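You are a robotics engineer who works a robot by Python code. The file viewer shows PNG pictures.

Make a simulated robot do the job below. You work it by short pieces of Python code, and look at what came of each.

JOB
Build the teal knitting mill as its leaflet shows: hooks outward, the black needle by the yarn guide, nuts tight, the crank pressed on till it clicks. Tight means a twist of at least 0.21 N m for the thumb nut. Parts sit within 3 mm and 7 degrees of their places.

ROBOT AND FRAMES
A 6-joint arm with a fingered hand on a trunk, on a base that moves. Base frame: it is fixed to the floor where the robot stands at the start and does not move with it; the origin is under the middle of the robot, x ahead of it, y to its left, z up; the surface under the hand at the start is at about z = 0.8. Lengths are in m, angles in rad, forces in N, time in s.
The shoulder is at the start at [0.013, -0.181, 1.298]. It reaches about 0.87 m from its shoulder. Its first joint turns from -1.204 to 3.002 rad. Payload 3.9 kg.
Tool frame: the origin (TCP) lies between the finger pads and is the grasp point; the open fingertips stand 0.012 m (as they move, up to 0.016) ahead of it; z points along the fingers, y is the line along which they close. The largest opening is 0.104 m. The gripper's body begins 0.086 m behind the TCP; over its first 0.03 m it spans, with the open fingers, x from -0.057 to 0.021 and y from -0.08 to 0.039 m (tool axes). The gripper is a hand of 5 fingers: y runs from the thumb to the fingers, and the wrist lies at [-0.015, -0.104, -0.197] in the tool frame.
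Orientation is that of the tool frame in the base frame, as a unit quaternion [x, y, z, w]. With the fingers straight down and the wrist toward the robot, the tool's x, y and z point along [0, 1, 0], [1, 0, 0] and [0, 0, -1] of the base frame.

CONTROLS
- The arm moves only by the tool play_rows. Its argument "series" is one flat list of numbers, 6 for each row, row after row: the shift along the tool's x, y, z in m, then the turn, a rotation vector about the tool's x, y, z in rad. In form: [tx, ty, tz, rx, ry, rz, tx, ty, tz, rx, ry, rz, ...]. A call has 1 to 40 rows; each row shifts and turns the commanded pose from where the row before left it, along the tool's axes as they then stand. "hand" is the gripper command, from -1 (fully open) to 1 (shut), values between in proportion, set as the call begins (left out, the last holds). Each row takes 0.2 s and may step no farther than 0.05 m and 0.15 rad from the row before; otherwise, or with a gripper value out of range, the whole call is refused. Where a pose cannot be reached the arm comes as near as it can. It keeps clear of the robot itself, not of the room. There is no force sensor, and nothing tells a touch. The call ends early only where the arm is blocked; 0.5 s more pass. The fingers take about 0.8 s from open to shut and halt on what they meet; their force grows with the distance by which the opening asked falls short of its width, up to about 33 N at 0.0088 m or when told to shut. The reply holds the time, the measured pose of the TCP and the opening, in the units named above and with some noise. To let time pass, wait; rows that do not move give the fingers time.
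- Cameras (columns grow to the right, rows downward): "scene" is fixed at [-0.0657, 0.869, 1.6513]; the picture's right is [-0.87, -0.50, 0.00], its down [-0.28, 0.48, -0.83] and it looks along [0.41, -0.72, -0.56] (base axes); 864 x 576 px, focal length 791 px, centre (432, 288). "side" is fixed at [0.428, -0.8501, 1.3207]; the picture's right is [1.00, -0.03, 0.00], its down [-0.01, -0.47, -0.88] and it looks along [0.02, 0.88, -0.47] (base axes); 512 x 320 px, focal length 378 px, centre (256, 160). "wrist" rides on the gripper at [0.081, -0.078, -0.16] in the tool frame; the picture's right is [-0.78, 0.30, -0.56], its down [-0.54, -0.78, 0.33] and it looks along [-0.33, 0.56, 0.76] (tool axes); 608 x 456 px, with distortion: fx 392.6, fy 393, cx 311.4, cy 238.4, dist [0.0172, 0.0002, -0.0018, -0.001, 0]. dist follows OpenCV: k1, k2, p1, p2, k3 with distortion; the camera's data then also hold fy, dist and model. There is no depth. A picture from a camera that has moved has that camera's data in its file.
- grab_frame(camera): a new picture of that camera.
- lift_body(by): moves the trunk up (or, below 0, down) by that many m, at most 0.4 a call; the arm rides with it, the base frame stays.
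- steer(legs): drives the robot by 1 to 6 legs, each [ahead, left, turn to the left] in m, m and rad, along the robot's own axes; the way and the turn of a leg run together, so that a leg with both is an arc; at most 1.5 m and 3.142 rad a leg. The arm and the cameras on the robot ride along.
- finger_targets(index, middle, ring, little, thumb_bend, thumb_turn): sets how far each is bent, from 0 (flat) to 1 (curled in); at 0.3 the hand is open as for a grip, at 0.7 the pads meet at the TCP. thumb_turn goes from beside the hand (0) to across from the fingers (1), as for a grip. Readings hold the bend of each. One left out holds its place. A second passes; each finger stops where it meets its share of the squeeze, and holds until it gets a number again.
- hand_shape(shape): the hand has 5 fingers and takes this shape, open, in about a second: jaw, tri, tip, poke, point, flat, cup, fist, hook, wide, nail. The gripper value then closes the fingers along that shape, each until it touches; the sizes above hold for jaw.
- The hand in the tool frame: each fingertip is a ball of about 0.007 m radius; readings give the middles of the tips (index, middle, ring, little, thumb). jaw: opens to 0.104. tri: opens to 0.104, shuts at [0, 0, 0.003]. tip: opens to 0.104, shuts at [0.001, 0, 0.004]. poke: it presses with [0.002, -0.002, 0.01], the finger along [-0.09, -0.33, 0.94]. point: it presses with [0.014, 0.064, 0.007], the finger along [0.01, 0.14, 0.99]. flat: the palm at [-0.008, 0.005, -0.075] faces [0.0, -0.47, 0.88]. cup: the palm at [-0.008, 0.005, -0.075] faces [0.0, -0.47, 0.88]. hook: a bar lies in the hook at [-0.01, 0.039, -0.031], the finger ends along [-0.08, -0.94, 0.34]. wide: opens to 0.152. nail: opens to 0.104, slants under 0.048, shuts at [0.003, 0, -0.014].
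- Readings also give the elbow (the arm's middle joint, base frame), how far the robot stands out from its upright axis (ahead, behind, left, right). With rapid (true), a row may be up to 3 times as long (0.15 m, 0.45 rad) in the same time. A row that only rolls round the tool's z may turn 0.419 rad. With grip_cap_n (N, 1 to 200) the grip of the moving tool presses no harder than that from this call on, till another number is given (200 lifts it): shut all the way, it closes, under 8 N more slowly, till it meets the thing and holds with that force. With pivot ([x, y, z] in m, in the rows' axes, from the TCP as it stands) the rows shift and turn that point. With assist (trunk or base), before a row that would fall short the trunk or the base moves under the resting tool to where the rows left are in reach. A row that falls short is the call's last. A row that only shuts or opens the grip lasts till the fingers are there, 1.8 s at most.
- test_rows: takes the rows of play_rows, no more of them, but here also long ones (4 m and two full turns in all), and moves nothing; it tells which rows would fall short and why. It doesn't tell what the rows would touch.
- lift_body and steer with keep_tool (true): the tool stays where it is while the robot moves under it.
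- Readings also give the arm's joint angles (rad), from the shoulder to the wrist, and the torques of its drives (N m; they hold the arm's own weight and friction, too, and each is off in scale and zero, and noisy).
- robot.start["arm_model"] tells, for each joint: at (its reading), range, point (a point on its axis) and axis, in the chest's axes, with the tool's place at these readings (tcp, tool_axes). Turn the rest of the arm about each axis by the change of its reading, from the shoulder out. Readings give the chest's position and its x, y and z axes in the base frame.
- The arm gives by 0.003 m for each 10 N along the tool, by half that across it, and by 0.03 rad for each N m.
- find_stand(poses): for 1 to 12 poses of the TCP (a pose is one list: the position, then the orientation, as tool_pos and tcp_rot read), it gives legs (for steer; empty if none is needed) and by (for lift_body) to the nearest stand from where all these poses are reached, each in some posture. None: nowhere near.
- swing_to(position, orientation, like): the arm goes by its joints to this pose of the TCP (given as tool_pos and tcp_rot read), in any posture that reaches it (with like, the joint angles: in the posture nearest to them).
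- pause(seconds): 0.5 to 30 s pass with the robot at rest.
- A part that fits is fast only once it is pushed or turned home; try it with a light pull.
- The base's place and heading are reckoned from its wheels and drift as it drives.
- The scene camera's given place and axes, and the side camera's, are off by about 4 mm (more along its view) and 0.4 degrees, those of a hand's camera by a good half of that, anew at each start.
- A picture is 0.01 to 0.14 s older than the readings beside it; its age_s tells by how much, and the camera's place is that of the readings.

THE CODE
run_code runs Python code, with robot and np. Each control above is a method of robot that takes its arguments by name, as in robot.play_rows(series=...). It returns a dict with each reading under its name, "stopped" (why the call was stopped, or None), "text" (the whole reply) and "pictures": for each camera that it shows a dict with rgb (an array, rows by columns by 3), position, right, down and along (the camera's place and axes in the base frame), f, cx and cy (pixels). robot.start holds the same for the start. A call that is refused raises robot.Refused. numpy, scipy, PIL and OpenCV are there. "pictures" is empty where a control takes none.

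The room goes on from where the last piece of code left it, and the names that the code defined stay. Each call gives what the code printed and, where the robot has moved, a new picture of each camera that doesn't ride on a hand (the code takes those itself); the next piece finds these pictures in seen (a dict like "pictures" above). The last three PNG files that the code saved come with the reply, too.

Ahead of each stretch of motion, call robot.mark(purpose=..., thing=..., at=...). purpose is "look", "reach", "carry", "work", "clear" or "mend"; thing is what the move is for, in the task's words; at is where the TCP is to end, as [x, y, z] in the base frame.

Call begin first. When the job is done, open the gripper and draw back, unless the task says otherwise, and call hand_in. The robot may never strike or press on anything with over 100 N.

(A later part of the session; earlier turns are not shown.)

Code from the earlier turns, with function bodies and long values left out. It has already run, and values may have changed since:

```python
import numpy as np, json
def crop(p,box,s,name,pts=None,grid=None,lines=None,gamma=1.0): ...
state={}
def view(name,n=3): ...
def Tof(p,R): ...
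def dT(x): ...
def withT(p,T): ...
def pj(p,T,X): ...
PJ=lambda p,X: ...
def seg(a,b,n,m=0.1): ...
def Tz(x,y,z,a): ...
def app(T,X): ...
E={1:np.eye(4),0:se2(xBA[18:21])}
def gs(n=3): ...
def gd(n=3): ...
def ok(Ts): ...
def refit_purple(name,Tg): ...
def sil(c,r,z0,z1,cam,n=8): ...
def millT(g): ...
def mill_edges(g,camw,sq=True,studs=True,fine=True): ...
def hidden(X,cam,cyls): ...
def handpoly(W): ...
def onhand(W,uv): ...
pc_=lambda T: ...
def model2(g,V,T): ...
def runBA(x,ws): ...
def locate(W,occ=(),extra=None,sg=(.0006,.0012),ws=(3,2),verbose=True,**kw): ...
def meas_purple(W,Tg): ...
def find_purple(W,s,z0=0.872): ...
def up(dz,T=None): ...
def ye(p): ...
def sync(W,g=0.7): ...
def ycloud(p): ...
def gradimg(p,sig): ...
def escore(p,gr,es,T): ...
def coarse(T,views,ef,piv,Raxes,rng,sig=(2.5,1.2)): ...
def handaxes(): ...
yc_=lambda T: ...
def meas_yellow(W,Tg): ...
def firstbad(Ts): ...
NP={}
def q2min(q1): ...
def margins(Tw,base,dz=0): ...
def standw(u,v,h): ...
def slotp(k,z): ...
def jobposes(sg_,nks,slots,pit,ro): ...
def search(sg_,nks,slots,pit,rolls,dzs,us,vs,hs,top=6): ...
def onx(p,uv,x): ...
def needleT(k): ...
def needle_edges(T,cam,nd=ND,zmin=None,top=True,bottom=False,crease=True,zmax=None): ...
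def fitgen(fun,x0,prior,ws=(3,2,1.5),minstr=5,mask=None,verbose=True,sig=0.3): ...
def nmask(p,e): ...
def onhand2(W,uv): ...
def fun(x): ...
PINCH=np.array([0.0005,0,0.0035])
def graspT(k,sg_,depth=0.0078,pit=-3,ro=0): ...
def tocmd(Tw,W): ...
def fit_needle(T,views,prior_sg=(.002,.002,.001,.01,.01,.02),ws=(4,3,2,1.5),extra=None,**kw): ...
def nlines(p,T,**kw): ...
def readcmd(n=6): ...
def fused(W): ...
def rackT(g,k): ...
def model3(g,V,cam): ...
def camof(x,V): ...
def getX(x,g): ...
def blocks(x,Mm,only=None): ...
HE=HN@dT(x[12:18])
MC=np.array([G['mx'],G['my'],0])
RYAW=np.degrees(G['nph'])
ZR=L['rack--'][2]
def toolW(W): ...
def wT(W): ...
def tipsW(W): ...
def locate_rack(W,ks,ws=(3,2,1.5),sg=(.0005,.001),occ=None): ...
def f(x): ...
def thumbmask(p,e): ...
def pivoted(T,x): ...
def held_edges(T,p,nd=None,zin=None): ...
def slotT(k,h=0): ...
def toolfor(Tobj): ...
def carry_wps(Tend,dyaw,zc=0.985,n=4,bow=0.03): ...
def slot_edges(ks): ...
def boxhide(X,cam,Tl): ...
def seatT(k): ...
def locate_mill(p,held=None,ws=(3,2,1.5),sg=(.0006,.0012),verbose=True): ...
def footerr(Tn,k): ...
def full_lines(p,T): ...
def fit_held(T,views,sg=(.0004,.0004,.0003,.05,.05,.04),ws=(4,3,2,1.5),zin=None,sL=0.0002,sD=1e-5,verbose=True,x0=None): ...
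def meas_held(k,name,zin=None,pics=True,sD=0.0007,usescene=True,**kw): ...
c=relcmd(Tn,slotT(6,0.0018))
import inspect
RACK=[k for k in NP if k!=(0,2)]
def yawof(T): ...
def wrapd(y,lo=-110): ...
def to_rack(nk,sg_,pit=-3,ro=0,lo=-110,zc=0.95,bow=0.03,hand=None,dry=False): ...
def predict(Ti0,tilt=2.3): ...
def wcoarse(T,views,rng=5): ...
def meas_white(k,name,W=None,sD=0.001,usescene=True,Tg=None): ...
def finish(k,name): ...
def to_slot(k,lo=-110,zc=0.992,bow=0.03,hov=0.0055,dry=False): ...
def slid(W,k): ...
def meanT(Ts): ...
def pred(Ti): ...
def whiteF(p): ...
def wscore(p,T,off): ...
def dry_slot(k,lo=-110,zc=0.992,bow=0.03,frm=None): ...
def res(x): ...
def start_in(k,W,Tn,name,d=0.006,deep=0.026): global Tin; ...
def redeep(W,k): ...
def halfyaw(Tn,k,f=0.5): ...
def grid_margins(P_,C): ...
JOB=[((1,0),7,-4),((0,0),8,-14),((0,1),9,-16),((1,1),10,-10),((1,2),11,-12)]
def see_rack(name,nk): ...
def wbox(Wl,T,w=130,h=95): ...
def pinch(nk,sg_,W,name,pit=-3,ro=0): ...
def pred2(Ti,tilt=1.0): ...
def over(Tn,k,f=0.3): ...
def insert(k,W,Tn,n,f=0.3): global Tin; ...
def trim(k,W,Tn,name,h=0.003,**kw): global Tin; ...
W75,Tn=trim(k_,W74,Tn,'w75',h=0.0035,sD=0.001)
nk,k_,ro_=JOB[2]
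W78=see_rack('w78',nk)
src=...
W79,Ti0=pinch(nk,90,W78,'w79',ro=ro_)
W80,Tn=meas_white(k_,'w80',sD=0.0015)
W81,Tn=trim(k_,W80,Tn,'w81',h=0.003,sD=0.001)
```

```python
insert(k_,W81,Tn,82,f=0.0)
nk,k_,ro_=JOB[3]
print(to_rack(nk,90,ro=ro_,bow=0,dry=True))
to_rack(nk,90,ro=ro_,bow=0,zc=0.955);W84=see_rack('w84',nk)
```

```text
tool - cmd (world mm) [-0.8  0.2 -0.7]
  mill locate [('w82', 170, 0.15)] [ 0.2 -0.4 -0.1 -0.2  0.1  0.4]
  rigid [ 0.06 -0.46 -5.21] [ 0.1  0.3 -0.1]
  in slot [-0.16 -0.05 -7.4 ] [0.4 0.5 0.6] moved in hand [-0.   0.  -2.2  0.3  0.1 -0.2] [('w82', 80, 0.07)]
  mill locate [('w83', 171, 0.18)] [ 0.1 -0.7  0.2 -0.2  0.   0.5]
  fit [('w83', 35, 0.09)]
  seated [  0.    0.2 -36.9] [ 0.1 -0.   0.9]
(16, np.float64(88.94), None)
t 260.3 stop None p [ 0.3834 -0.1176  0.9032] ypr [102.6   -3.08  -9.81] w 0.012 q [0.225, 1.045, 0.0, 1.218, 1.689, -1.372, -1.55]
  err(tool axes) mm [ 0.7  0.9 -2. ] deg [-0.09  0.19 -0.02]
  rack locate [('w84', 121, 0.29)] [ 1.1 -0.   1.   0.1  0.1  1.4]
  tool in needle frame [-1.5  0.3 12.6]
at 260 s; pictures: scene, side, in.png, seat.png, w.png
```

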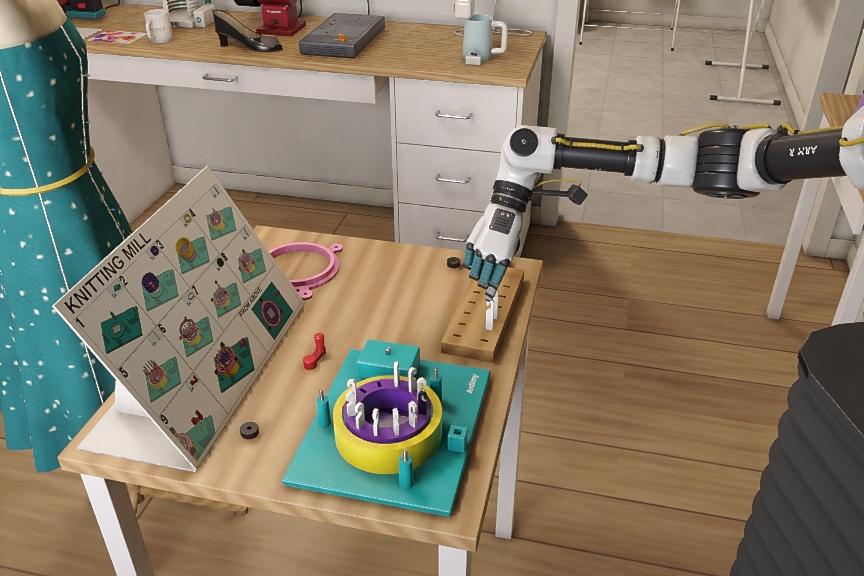

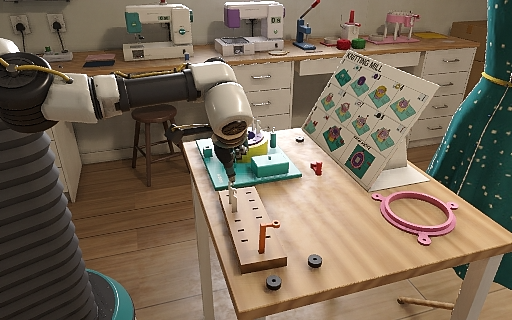

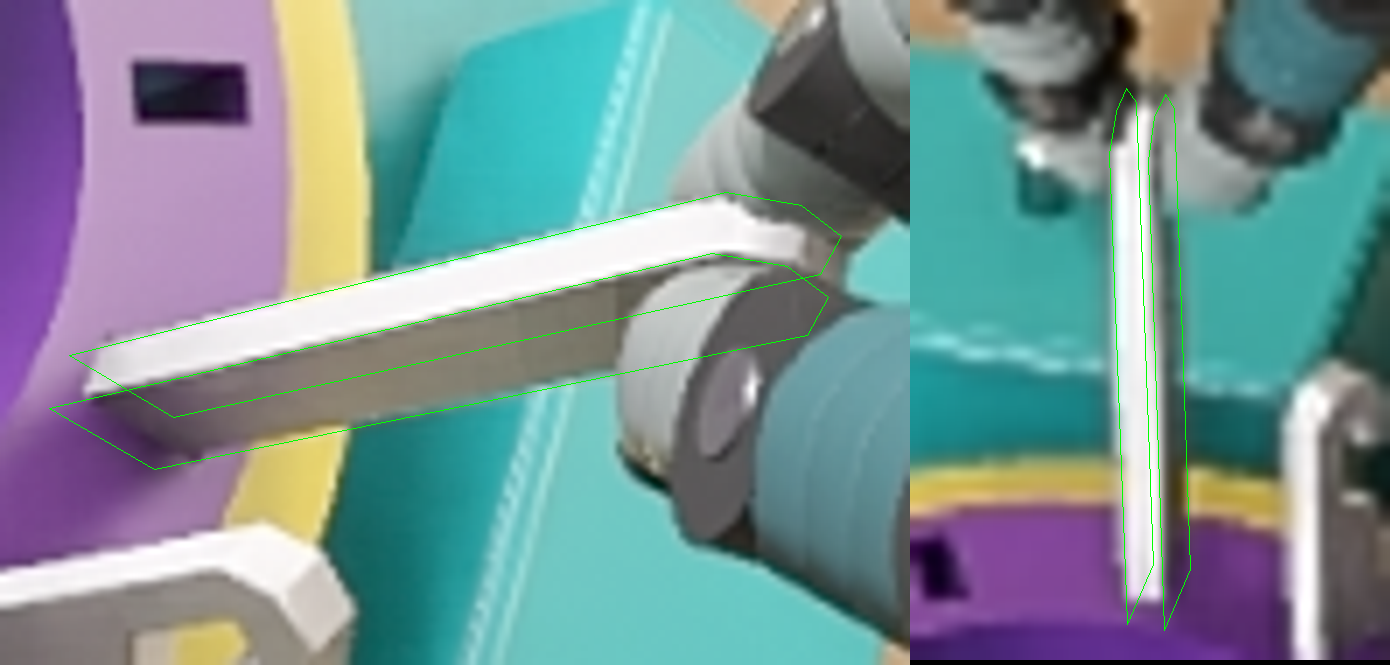

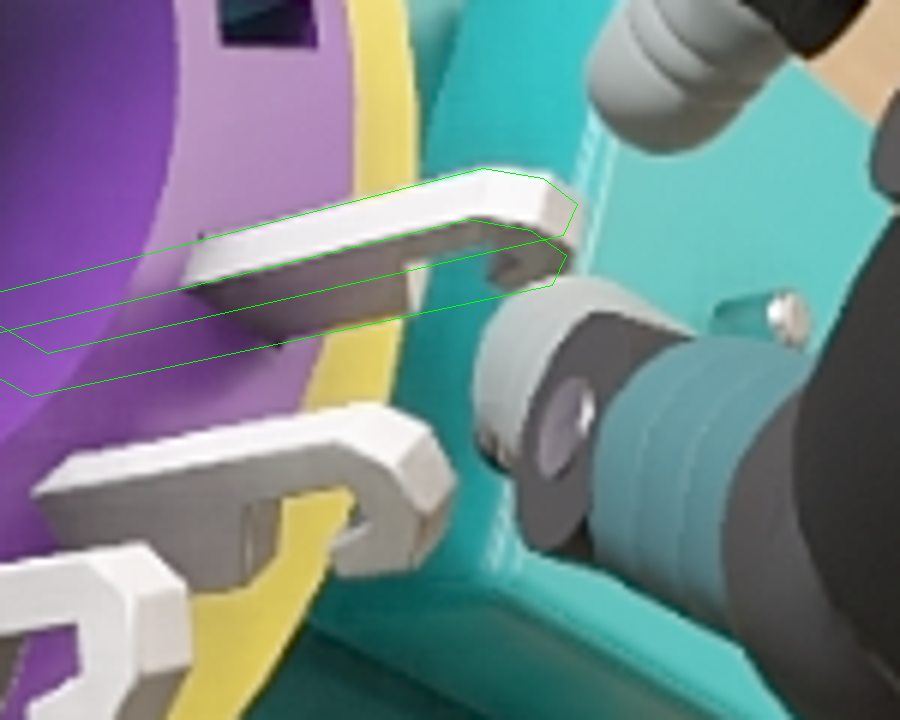

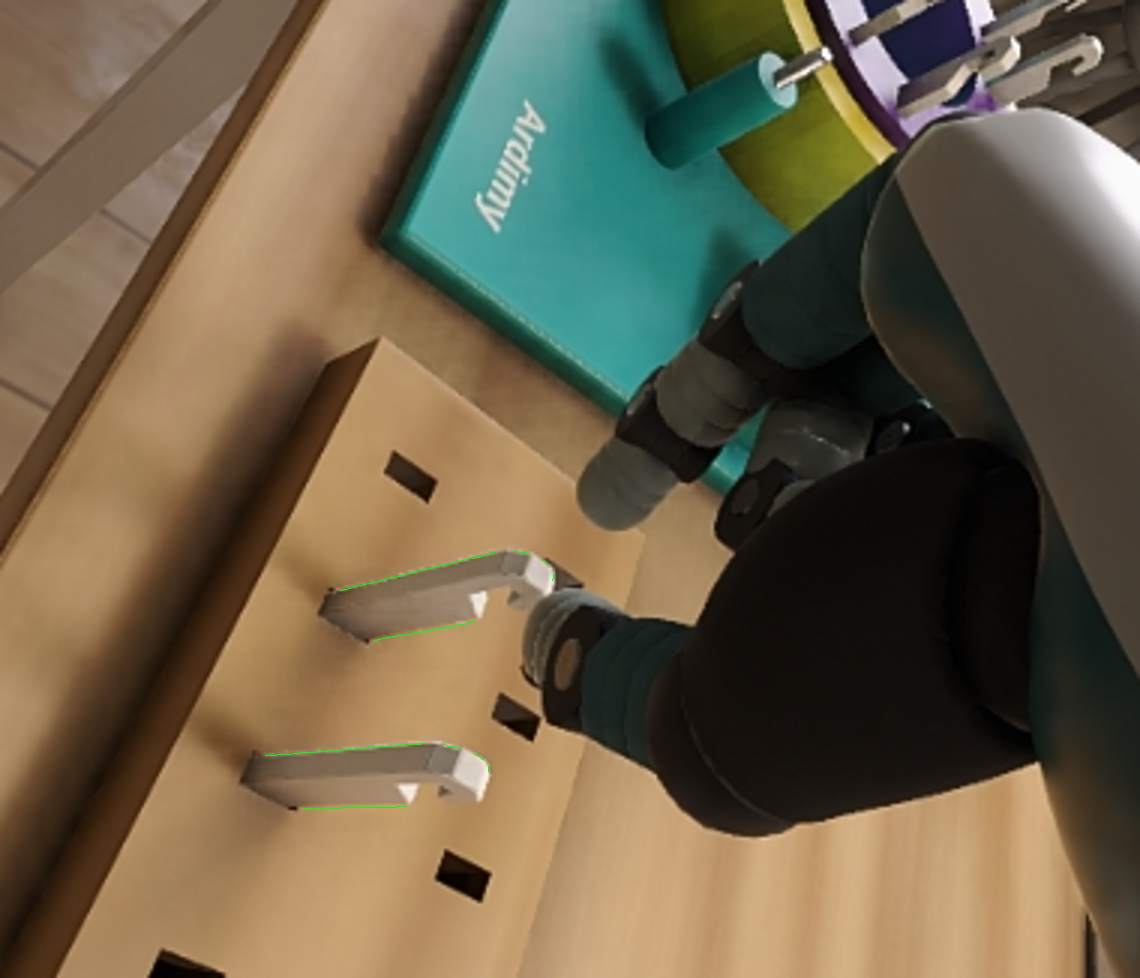

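```python
W85,Ti0=pinch(nk,90,W84,'w85',ro=ro_,depth=0.0084);Tin=pred2(Ti0,3.0)
print(to_slot(k_,bow=0,dry=True));to_slot(k_,bow=0,hov=0.006)
W86,Tn=meas_white(k_,'w86',sD=0.0015)
```

```text
t 262.7 stop None p [ 0.3848 -0.1176  0.8797] ypr [102.82  -2.78 -10.24] w 0.0 q [0.244, 1.0, 0.0, 1.166, 1.642, -1.367, -1.599]
  err(tool axes) mm [1.2 0.7 0.4] deg [ 0.07 -0.04 -0.22]
  bend [0.68, 0.97, 0.99, 1.0, 0.7, 1.0] tips [[0.0017, 0.007, 0.0038], [-0.0083, -0.0024, -0.0537], [-0.0243, -0.0069, -0.0615], [-0.0365, -0.0069, -0.0662], [0.0001, -0.0091, 0.0036]]
  fit [('w85', 26, 0.08)]
  needle moved [ 0.26 -0.28 -0.    0.36  0.26  0.12]  hook point in hand [ 0.21 -0.21  3.14]
(16, np.float64(-56.22000000000003), None)
t 266.3 stop None p [0.4415 0.1358 0.9479] ypr [ 46.58  -5.43 -10.2 ] w 0.0 q [0.56, 0.311, 0.0, 1.414, 0.283, -1.211, -0.257]
  err(tool axes) mm [ 1.3 -1.1 -0.9] deg [ 0.12  0.12 -0.22]
  mill locate [('w86', 144, 0.17)] [ 0.3 -0.3 -0.1  0.1 -0.   0.8]
  coarse [ 0.63  2.   -1.5   0.62] [-0.14 -0.12 -0.58  0.03 -0.26]
  coarse foot [-1.35  2.54  6.3 ] [2.4 0.3 0.1]
  foot (radial,tang,height) [-1.53  2.49  6.16] [2.1 0.6 2.4] [('w86', 102, 0.15), ('scene', 60, 0.11)] x [ 0.18  0.17  0.08 -1.79  6.56 40.54  0.06 -0.08 -0.29  0.18] 
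  vs prior [ 0.24 -0.16 -0.72  2.26  0.46  2.33]
at 266 s; pictures: scene, side, g.png, w.png
```

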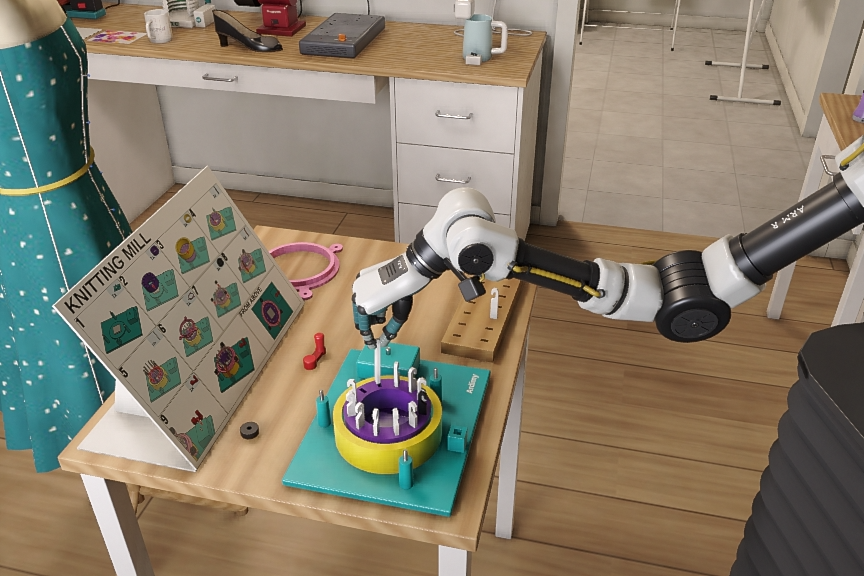

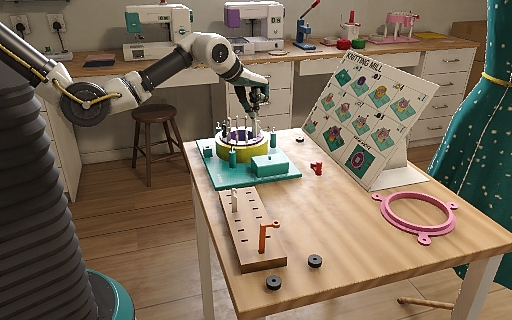

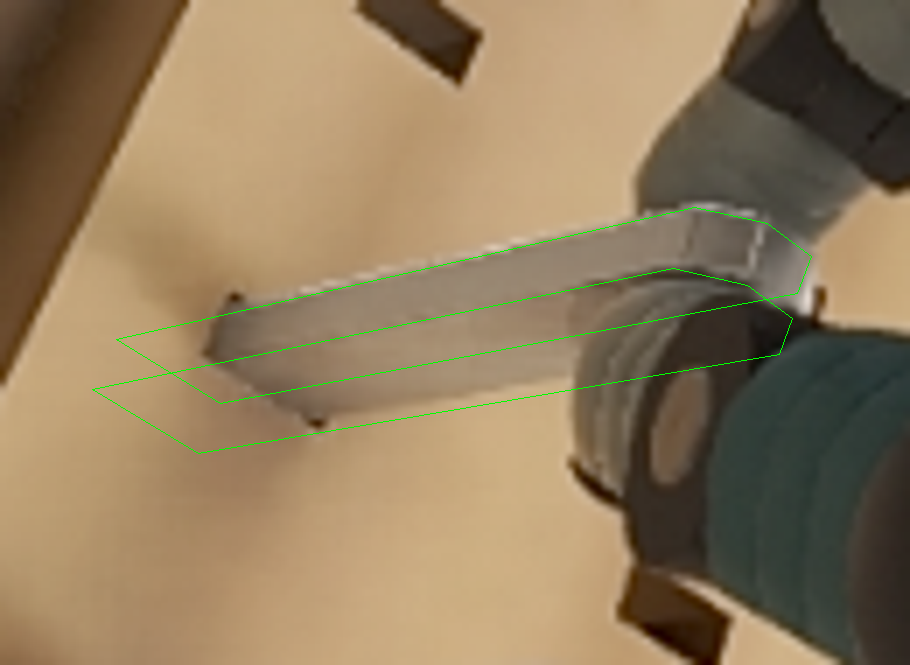

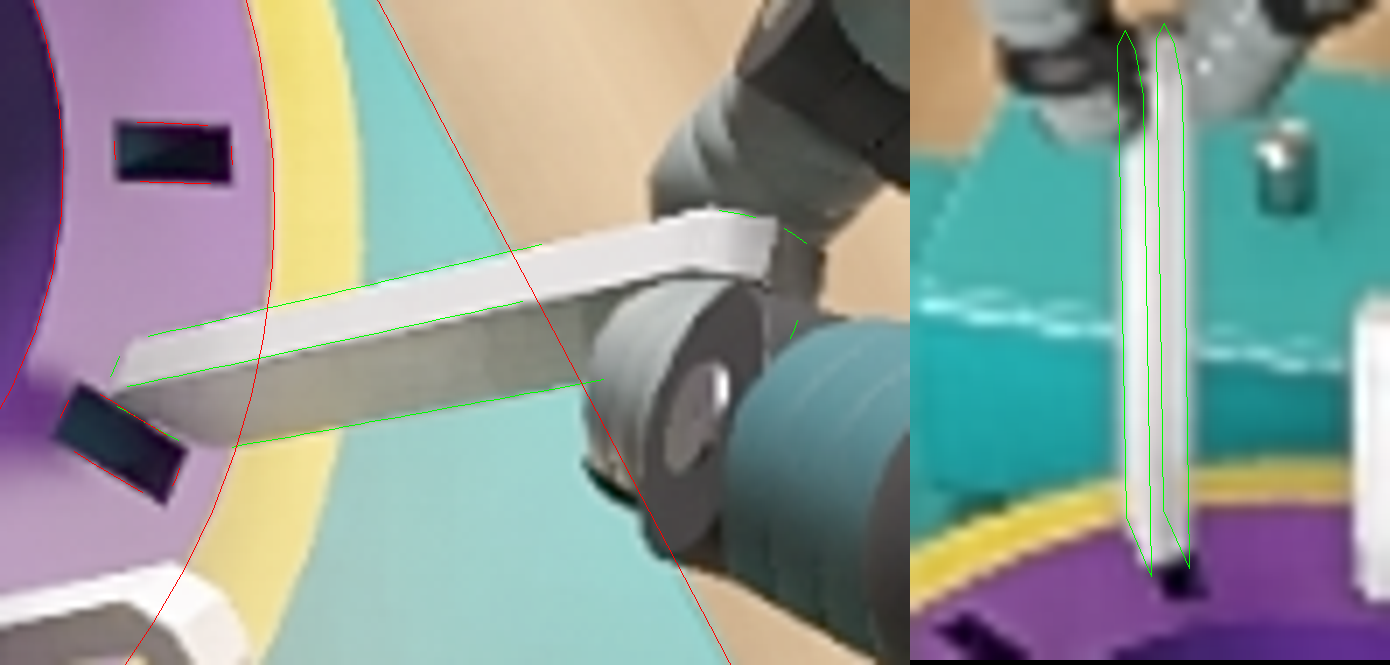

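```python
Tn=Tof(slotT(k_)[:3,0]*0.0005,np.eye(3))@Tn
W87,Tn=trim(k_,W86,Tn,'w87',h=0.003,sD=0.001)
```

```text
mill locate [('w87', 144, 0.16)] [ 0.7 -0.8  0.4 -0.  -0.3 -0.2]
  coarse [ 0.65  0.6  -0.1   0.63] [-0.26  0.04  0.15 -0.32  0.01]
  coarse foot [-0.66  0.21  3.38] [0.7 0.2 1.1]
  foot (radial,tang,height) [-0.74 -0.04  3.88] [ 0.5 -0.   2.3] [('w87', 102, 0.07), ('scene', 60, 0.11)] x [ 1.700e-01  2.400e-01  1.400e-01 -5.980e+00  4.900e-01  2.151e+01
 -2.000e-02 -3.000e-02  5.100e-01  1.100e-01] 
  vs prior [-0.53 -0.08  0.66  0.1   0.01  1.23]
at 267 s; pictures: scene, side, w.png
```

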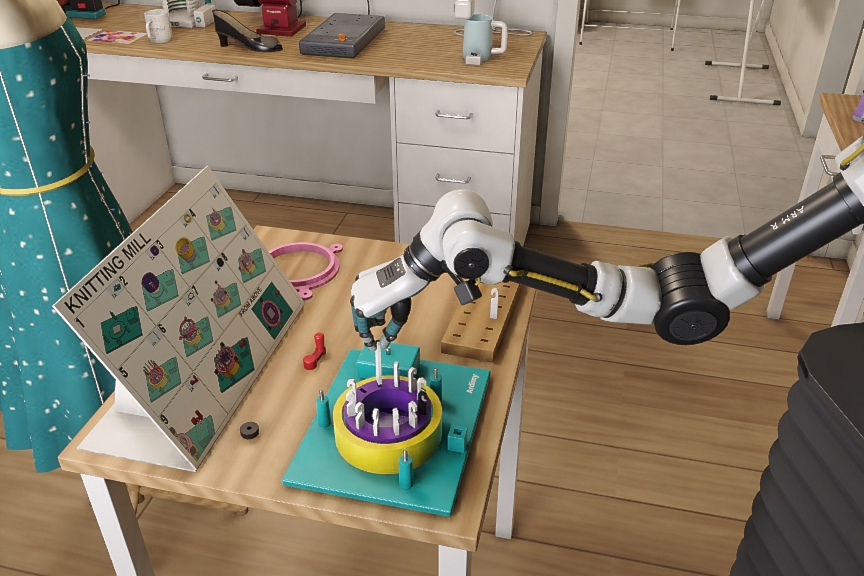

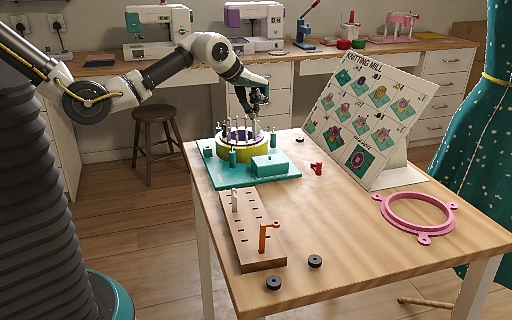

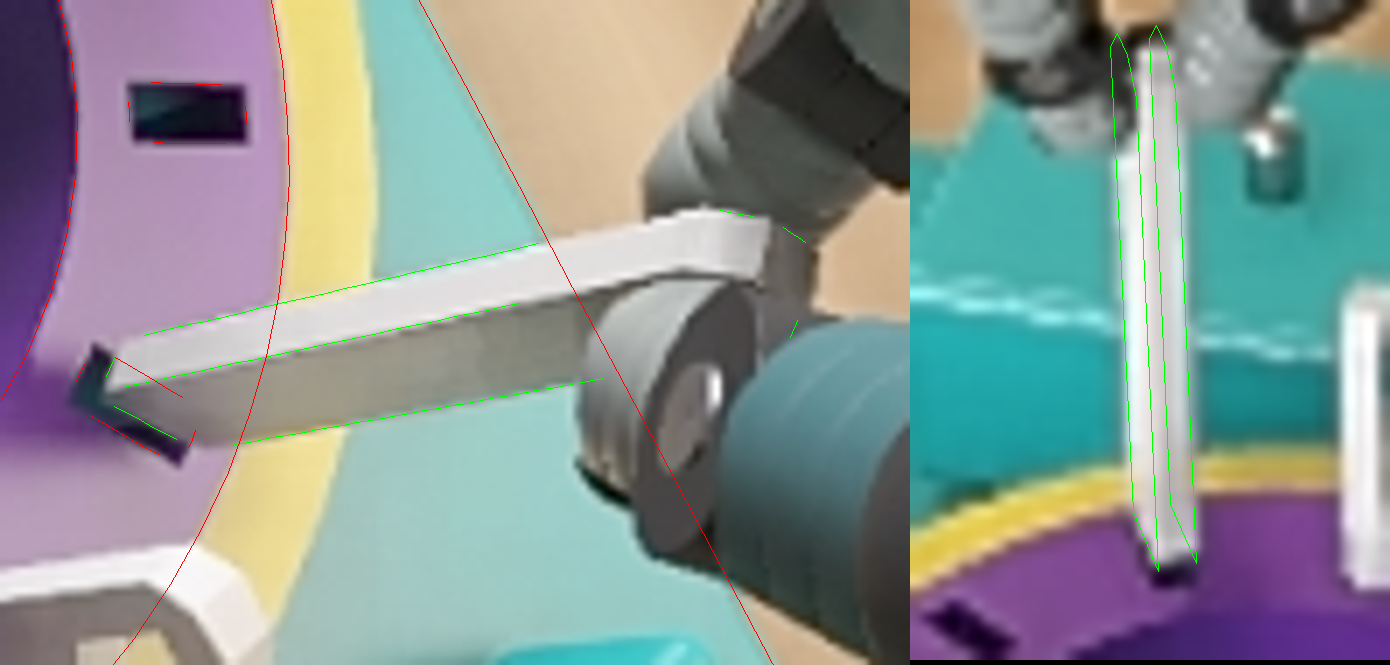

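```python
insert(k_,W87,Tn,88,f=0.0)
def rack_slot_edges(ks,w=0.0063,t=0.0028):
    o=[]
    for k in ks:
        T=Tz(NP[k][0],NP[k][1],ZR,np.radians(RYAW))
        o+=[app(T,seg((-w,y,0),(w,y,0),6,0.2)) for y in(-t,t)]+[app(T,seg((x,-t,0),(x,t,0),3,0.3)) for x in(-w,w)]
    return o
def locate_rack(W,ks,ws=(3,2,1.5),sg=(.0005,.001),occ=None,held=None):
    F=E[W['stand']]@fused(W);cam=(F@HE)[:3,3];es=[];wt=[]
    for k in ks:
        T=needleT(k);e,w_=needle_edges(T,cam,zmin=-0.06,crease=False);es+=[app(T,a_) for a_ in e];wt.append(w_)
    e=rack_slot_edges([k for k in NP if k not in ks and k!=held]);X=np.concatenate(e)
    es+=e;wt.append(0.8*((X-cam)@(F@HE)[:3,2]>0.05)*~boxhide(X,cam,[needleT(k) for k in ks]+([needleT(held)] if held else [])))
    wt=np.concatenate(wt);f=lambda x:[(W,[pj(W,F@dT(x)@HE,e) for e in es],wt)]
    x=fitgen(f,np.zeros(6),lambda x:x/np.array([sg[0]]*3+[sg[1]]*3),ws=ws,mask=nmask,verbose=False);print('  rack locate',state['fitstat'],(x*1000).round(1))
    W['Tt']=F@dT(x);q=withT(W,W['Tt']@HE);q['lines']=f(x)[0][1];return q
def see_rack(name,nk):
    W=view(name);Wl=locate_rack(W,RACK,ws=(4,3,2,1.5),sg=(.003,.002))
    crop(Wl,(100,130,480,456),3,'w.png',lines=Wl['lines'])
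    print('  tool in needle frame',(app(np.linalg.inv(needleT(nk)),app(W['Tt'],PINCH))*1000).round(1))
    return W
nk,k_,ro_=JOB[4]
print(to_rack(nk,90,ro=ro_,bow=0,dry=True))
to_rack(nk,90,ro=ro_,bow=0,zc=0.955);W90=see_rack('w90',nk)
```

```text
tool - cmd (world mm) [-2.1  0.5  0.3]
  mill locate [('w88', 127, 0.17)] [ 0.4 -0.4  0.2 -0.2 -0.1  0.2]
  rigid [ 0.41  0.19 -6.27] [-0.1  0.1  0.1]
  in slot [ 0.37  0.43 -6.08] [0.1 0.1 1.3] moved in hand [ 0.  -0.   0.2  0.2  0.  -0. ] [('w88', 77, 0.09)]
  mill locate [('w89', 119, 0.18)] [ 0.8 -0.1 -0.4 -0.3 -0.2  0.4]
  fit [('w89', 38, 0.18)]
  seated [  0.3   0.2 -36.6] [ 0.3 -0.   1. ]
(13, np.float64(58.48000000000002), None)
t 274.6 stop None p [ 0.3906 -0.1517  0.9016] ypr [102.81  -3.21 -11.69] w 0.013 q [0.218, 1.087, 0.0, 1.129, 1.747, -1.368, -1.665]
  err(tool axes) mm [ 1.2  0.  -0.6] deg [-0.25  0.32 -0.19]
  rack locate [('w90', 162, 0.4)] [ 0.6 -0.5  0.2  3.3 -0.6  0.8]
  tool in needle frame [-1.6 -0.6 12.4]
at 275 s; pictures: scene, side, in.png, seat.png, w.png
```

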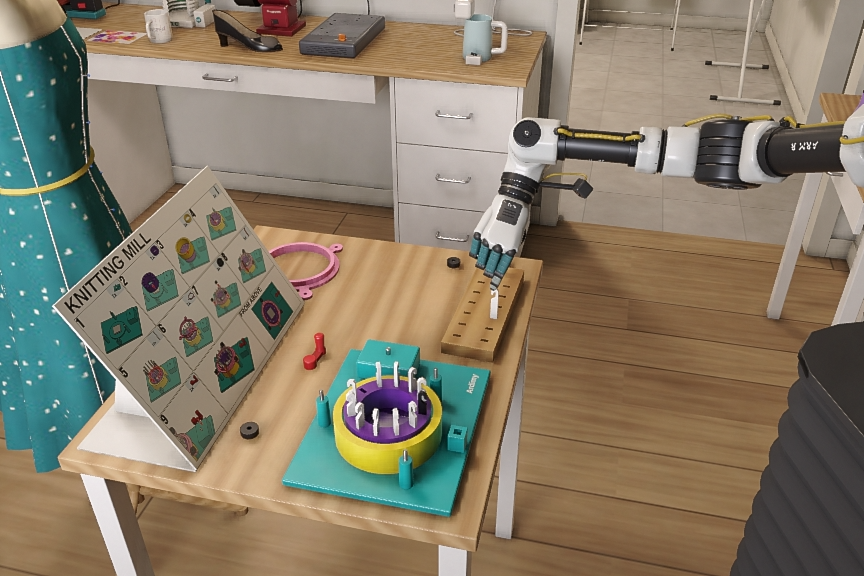

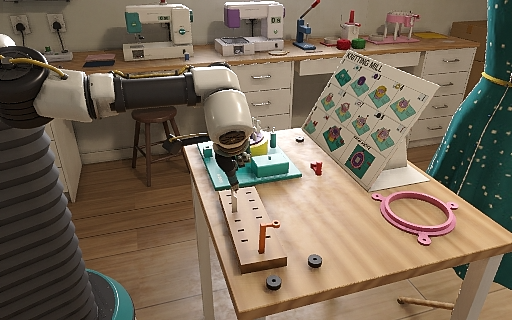

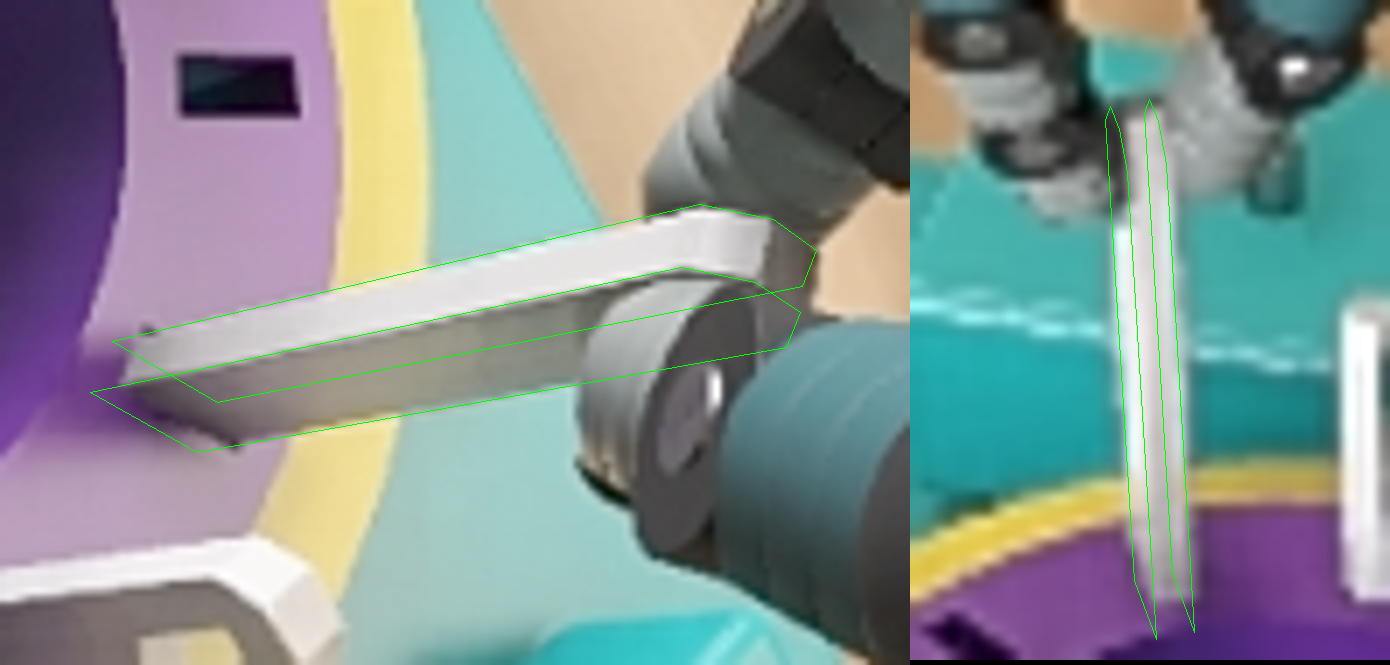

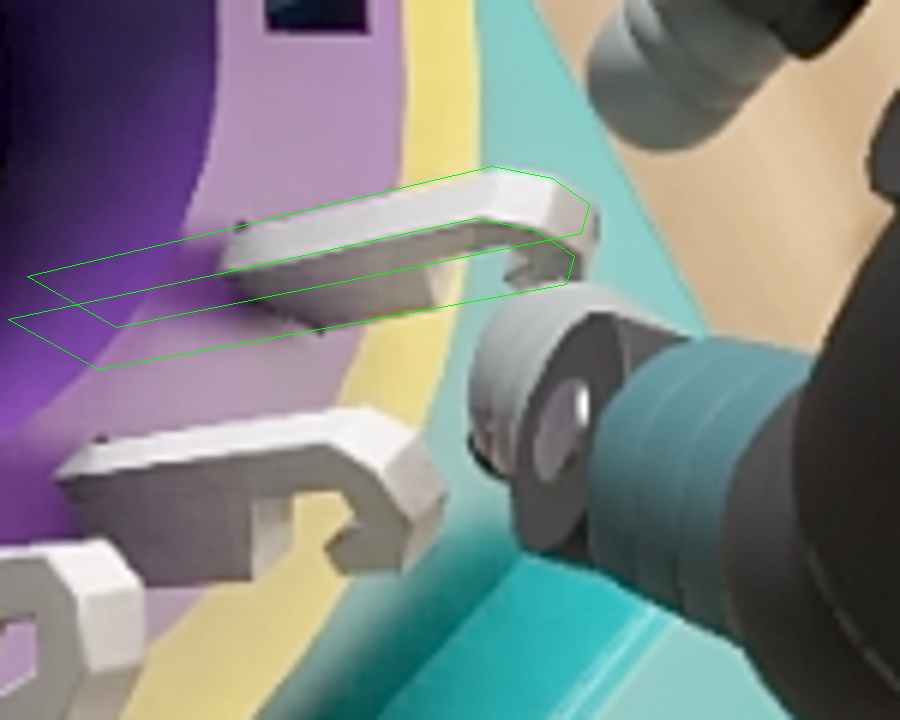

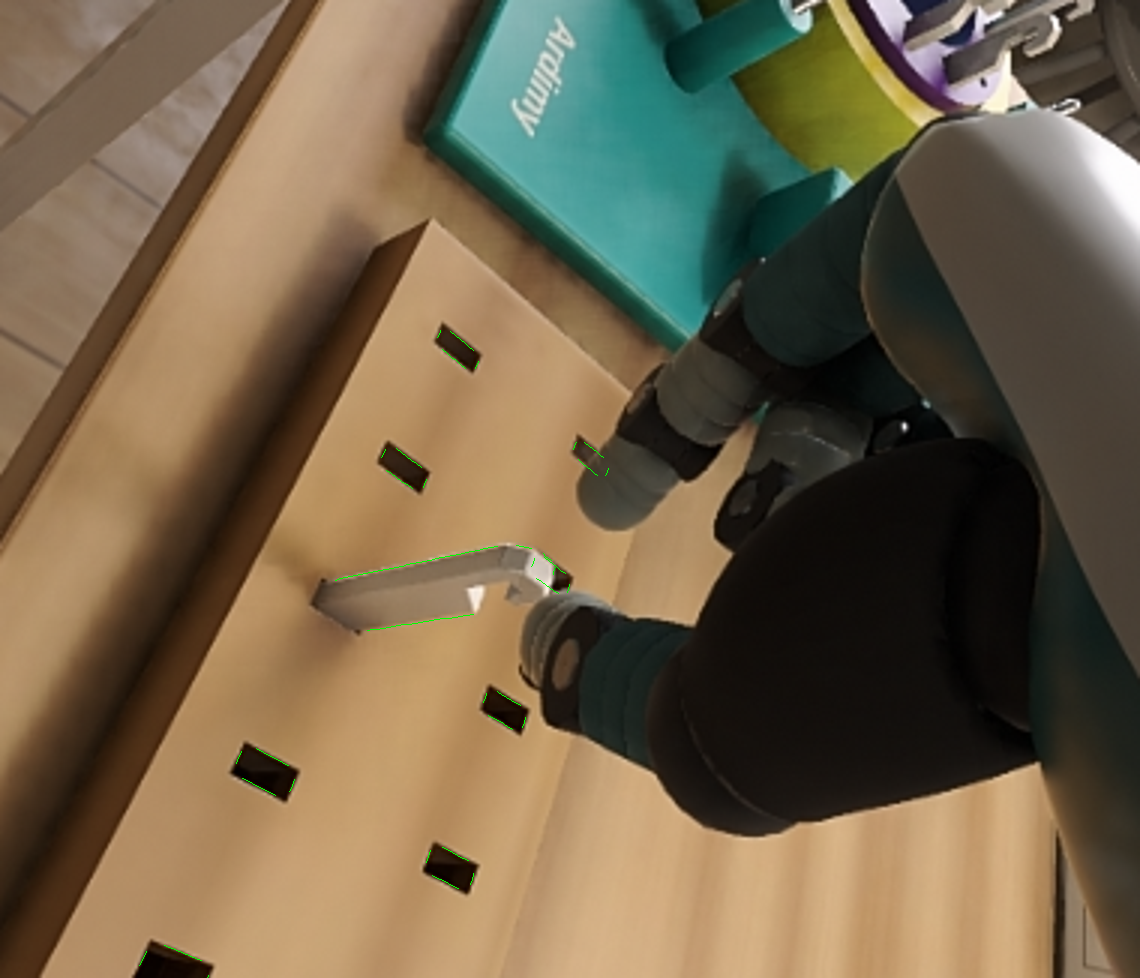

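```python
W91,Ti0=pinch(nk,90,W90,'w91',ro=ro_,depth=0.0082);Tin=pred2(Ti0,2.5)
print(to_slot(k_,bow=0,dry=True));to_slot(k_,bow=0,hov=0.006)
W92,Tn=meas_white(k_,'w92',sD=0.0015)
```

```text
t 276.9 stop None p [ 0.3926 -0.151   0.8806] ypr [102.47  -3.18 -12.25] w 0.0021 q [0.246, 1.037, 0.0, 1.068, 1.705, -1.365, -1.712]
  err(tool axes) mm [ 0.8 -0.3 -0.1] deg [-0.15 -0.04 -0.03]
  bend [0.69, 0.96, 0.98, 0.99, 0.69, 1.0] tips [[0.001, 0.0078, 0.0039], [-0.0082, -0.0026, -0.0513], [-0.0252, -0.0075, -0.0598], [-0.0359, -0.0079, -0.0662], [0.0001, -0.0083, 0.003]]
  fit [('w91', 34, 0.15)]
  needle moved [-0.2   0.85  0.29 -0.33 -0.52  0.36]  hook point in hand [0.53 0.83 3.03]
(17, np.float64(-26.340000000000003), None)
t 280.9 stop None p [0.4566 0.1589 0.9458] ypr [ 76.25  -6.   -11.2 ] w 0.0012 q [0.719, 0.389, 0.0, 1.173, 0.737, -1.255, -0.883]
  err(tool axes) mm [1.5 0.4 0.2] deg [-0.25  0.33 -0.14]
  mill locate [('w92', 159, 0.17)] [ 1.2 -0.5  0.3 -0.3 -0.3 -0.2]
  coarse [0.58 0.6  0.6  0.55] [-0.02 -0.35 -0.19  0.43 -0.52]
  coarse foot [-0.88  0.22  4.53] [1.  0.7 0.2]
  foot (radial,tang,height) [-1.72 -0.24  4.48] [0.2 1.  3.8] [('w92', 100, 0.17), ('scene', 37, 0.12)] x [-3.200e-01  5.800e-01 -2.000e-02 -1.128e+01  8.050e+00  6.282e+01
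  2.000e-02 -1.000e-01 -3.000e-02 -1.100e-01] 
  vs prior [-0.24  0.16 -0.23 -0.02  0.83  3.59]
at 281 s; pictures: scene, side, g.png, w.png
```

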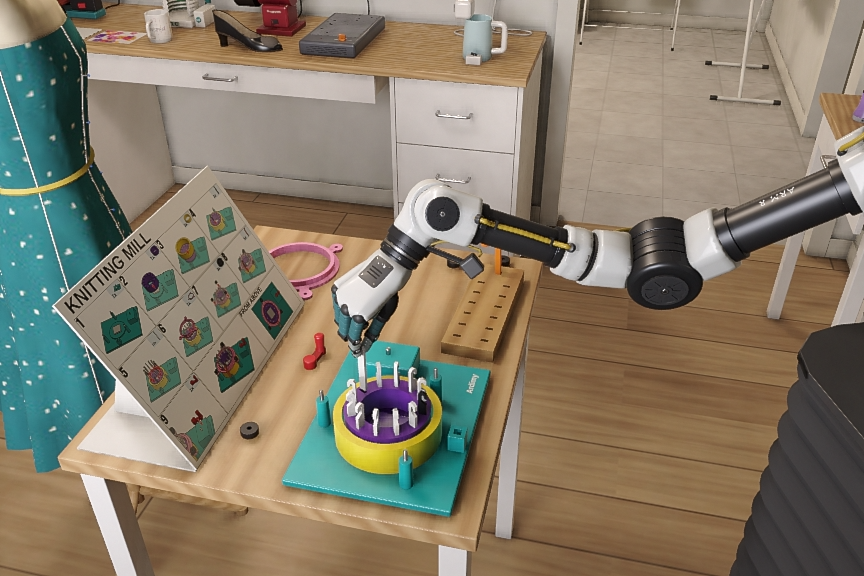

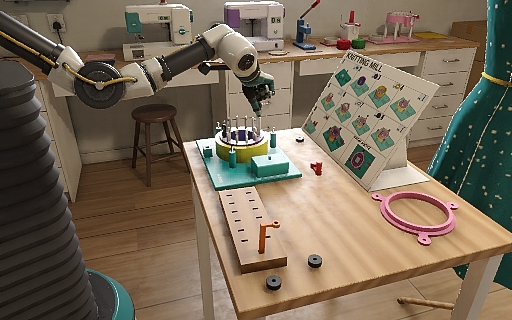

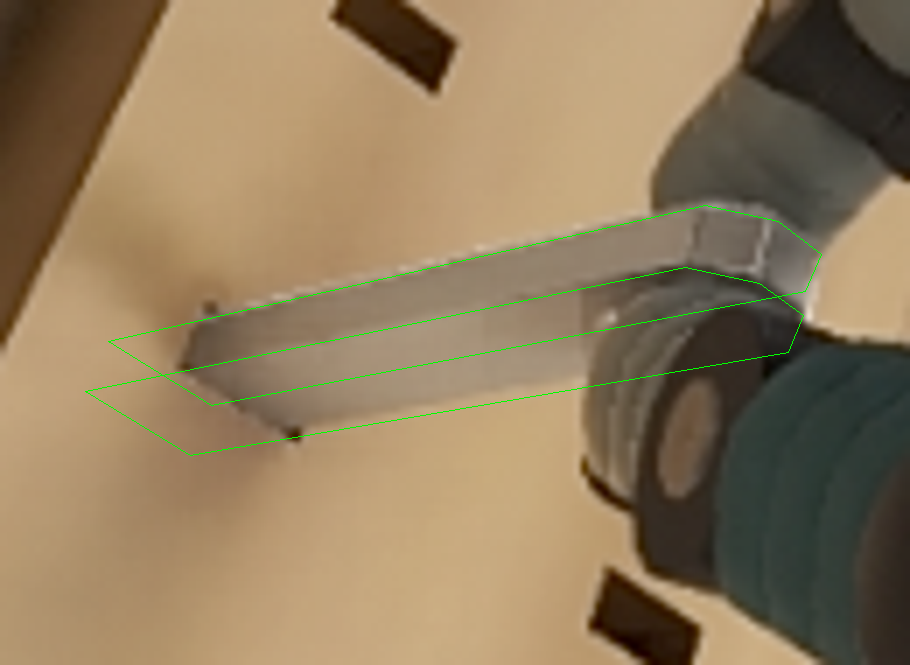

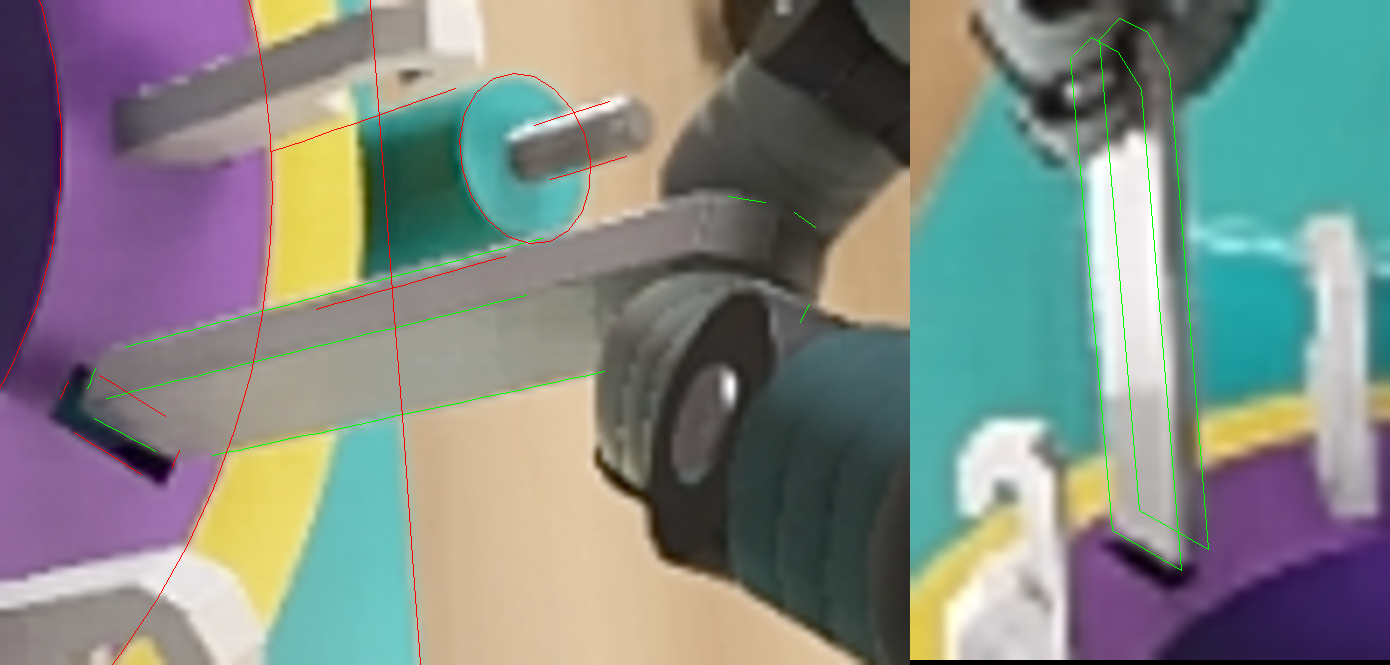

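```python
W93,Tn=trim(k_,W92,Tn,'w93',h=0.0028,sD=0.001)
```

```text
mill locate [('w93', 158, 0.21)] [ 1.  -0.2 -0.1  0.2 -0.1  0.2]
  coarse [ 0.55 -0.1  -0.8   0.53] [-0.04 -0.27  0.17  0.76  0.56]
  coarse foot [ 1.22 -0.23  3.73] [ 0.4 -0.5  1.7]
  foot (radial,tang,height) [ 0.64 -0.57  3.63] [-0.1 -0.1  2.3] [('w93', 100, 0.12), ('scene', 38, 0.09)] x [-4.000e-02  2.100e-01  1.000e-02 -6.540e+00  1.030e+01  1.131e+01
  2.000e-02 -1.100e-01 -1.500e-01 -1.400e-01] 
  vs prior [ 0.04  0.    0.08 -0.06  0.1   0.65]
at 282 s; pictures: scene, side, w.png
```

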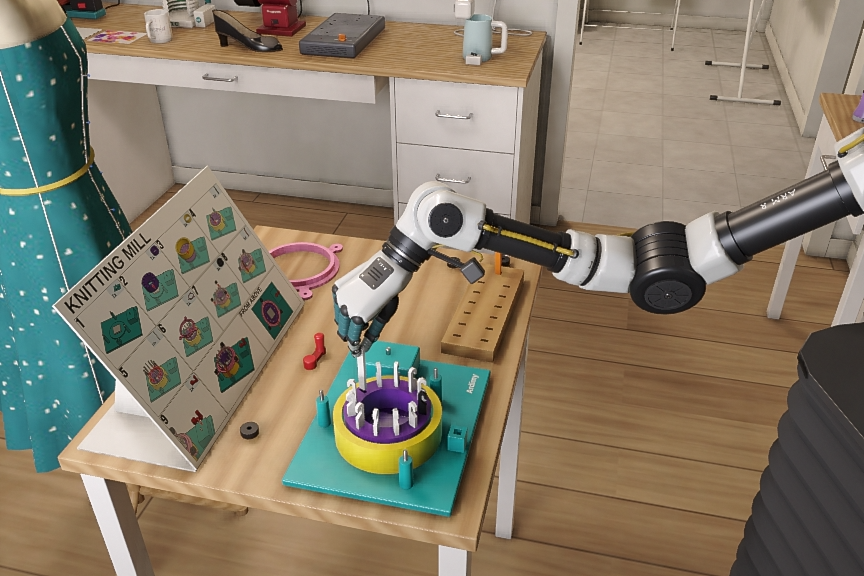

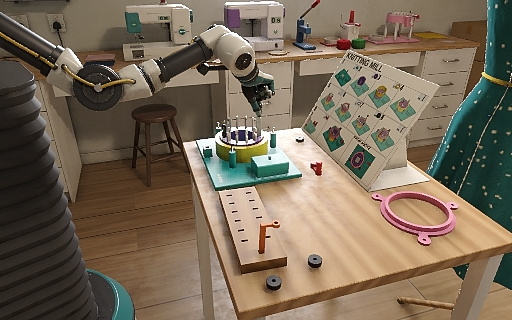

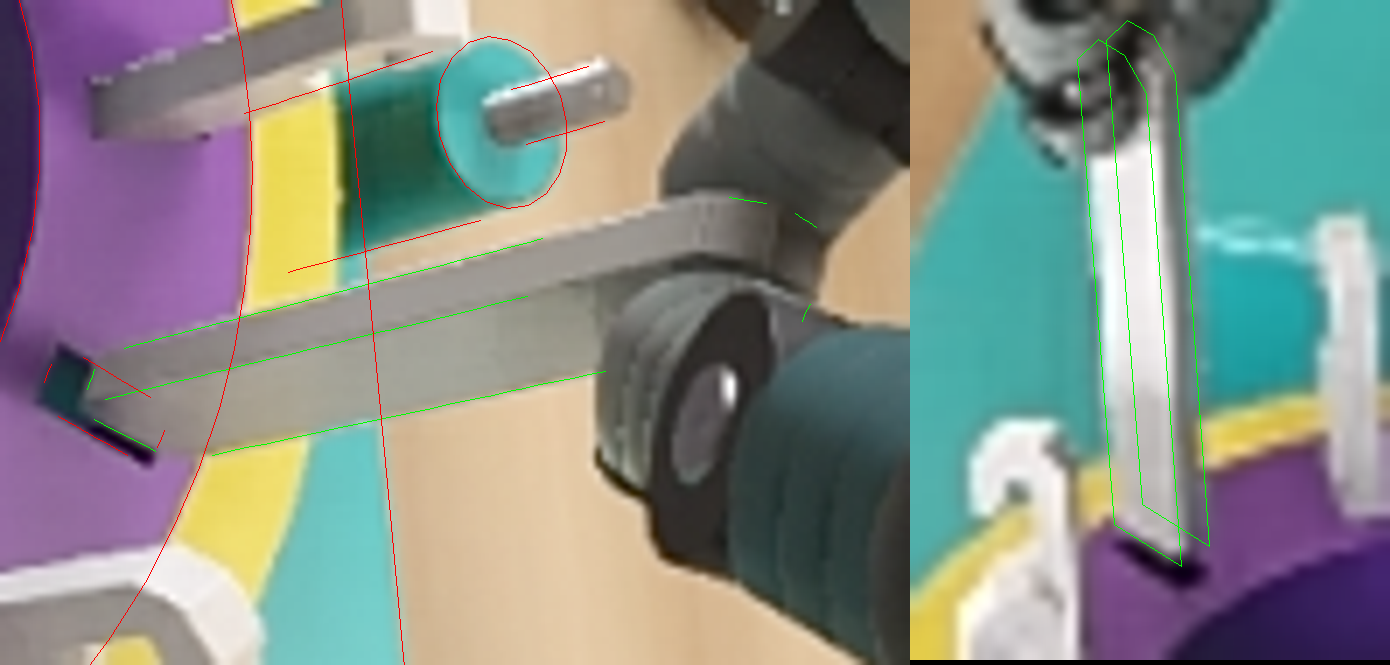

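```python
insert(k_,W93,Tn,94,f=0.1)
s=gs(6);d=gd(6)
c=PJ(s,np.r_[MC,0.88])[0];crop(s,(c[0]-80,c[1]-70,c[0]+80,c[1]+80),6,'s.png')
```

```text
tool - cmd (world mm) [-1.9 -0.5 -0.2]
  mill locate [('w94', 141, 0.2)] [ 0.7 -0.2 -0.1 -0.  -0.3  0.5]
  rigid [ 0.2   0.29 -6.04] [-0.2  0.1  0.1]
  in slot [ 0.33  0.4  -6.01] [-0.1 -0.1  1.1] moved in hand [-0.   0.   0.   0.  -0.2 -0.2] [('w94', 73, 0.14)]
  mill locate [('w95', 127, 0.18)] [ 0.9 -0.2 -0.2 -0.  -0.1  0. ]
  fit [('w95', 35, 0.21)]
  seated [  0.3  -0.1 -37.7] [-0.  -0.1  1.1]
Traceback (most recent call last):
  File "code129", line 3, in <module>
    c=PJ(s,np.r_[MC,0.88])[0];crop(s,(c[0]-80,c[1]-70,c[0]+80,c[1]+80),6,'s.png')
      ~~^^^^^^^^^^^^^^^^^^
  File "code13", line 29, in <lambda>
    PJ=lambda p,X:pj(p,camT(p),X)
                  ~~^^^^^^^^^^^^^
  File "code12", line 45, in pj
    c=(np.atleast_2d(X)-T[:3,3])@T[:3,:3];x=c[:,0]/c[:,2];y=c[:,1]/c[:,2]
       ~~~~~~~~~~~~~~~~^~~~~~~~
ValueError: operands could not be broadcast together with shapes (1,4) (3,)
at 286 s; pictures: scene, side, in.png, seat.png
```

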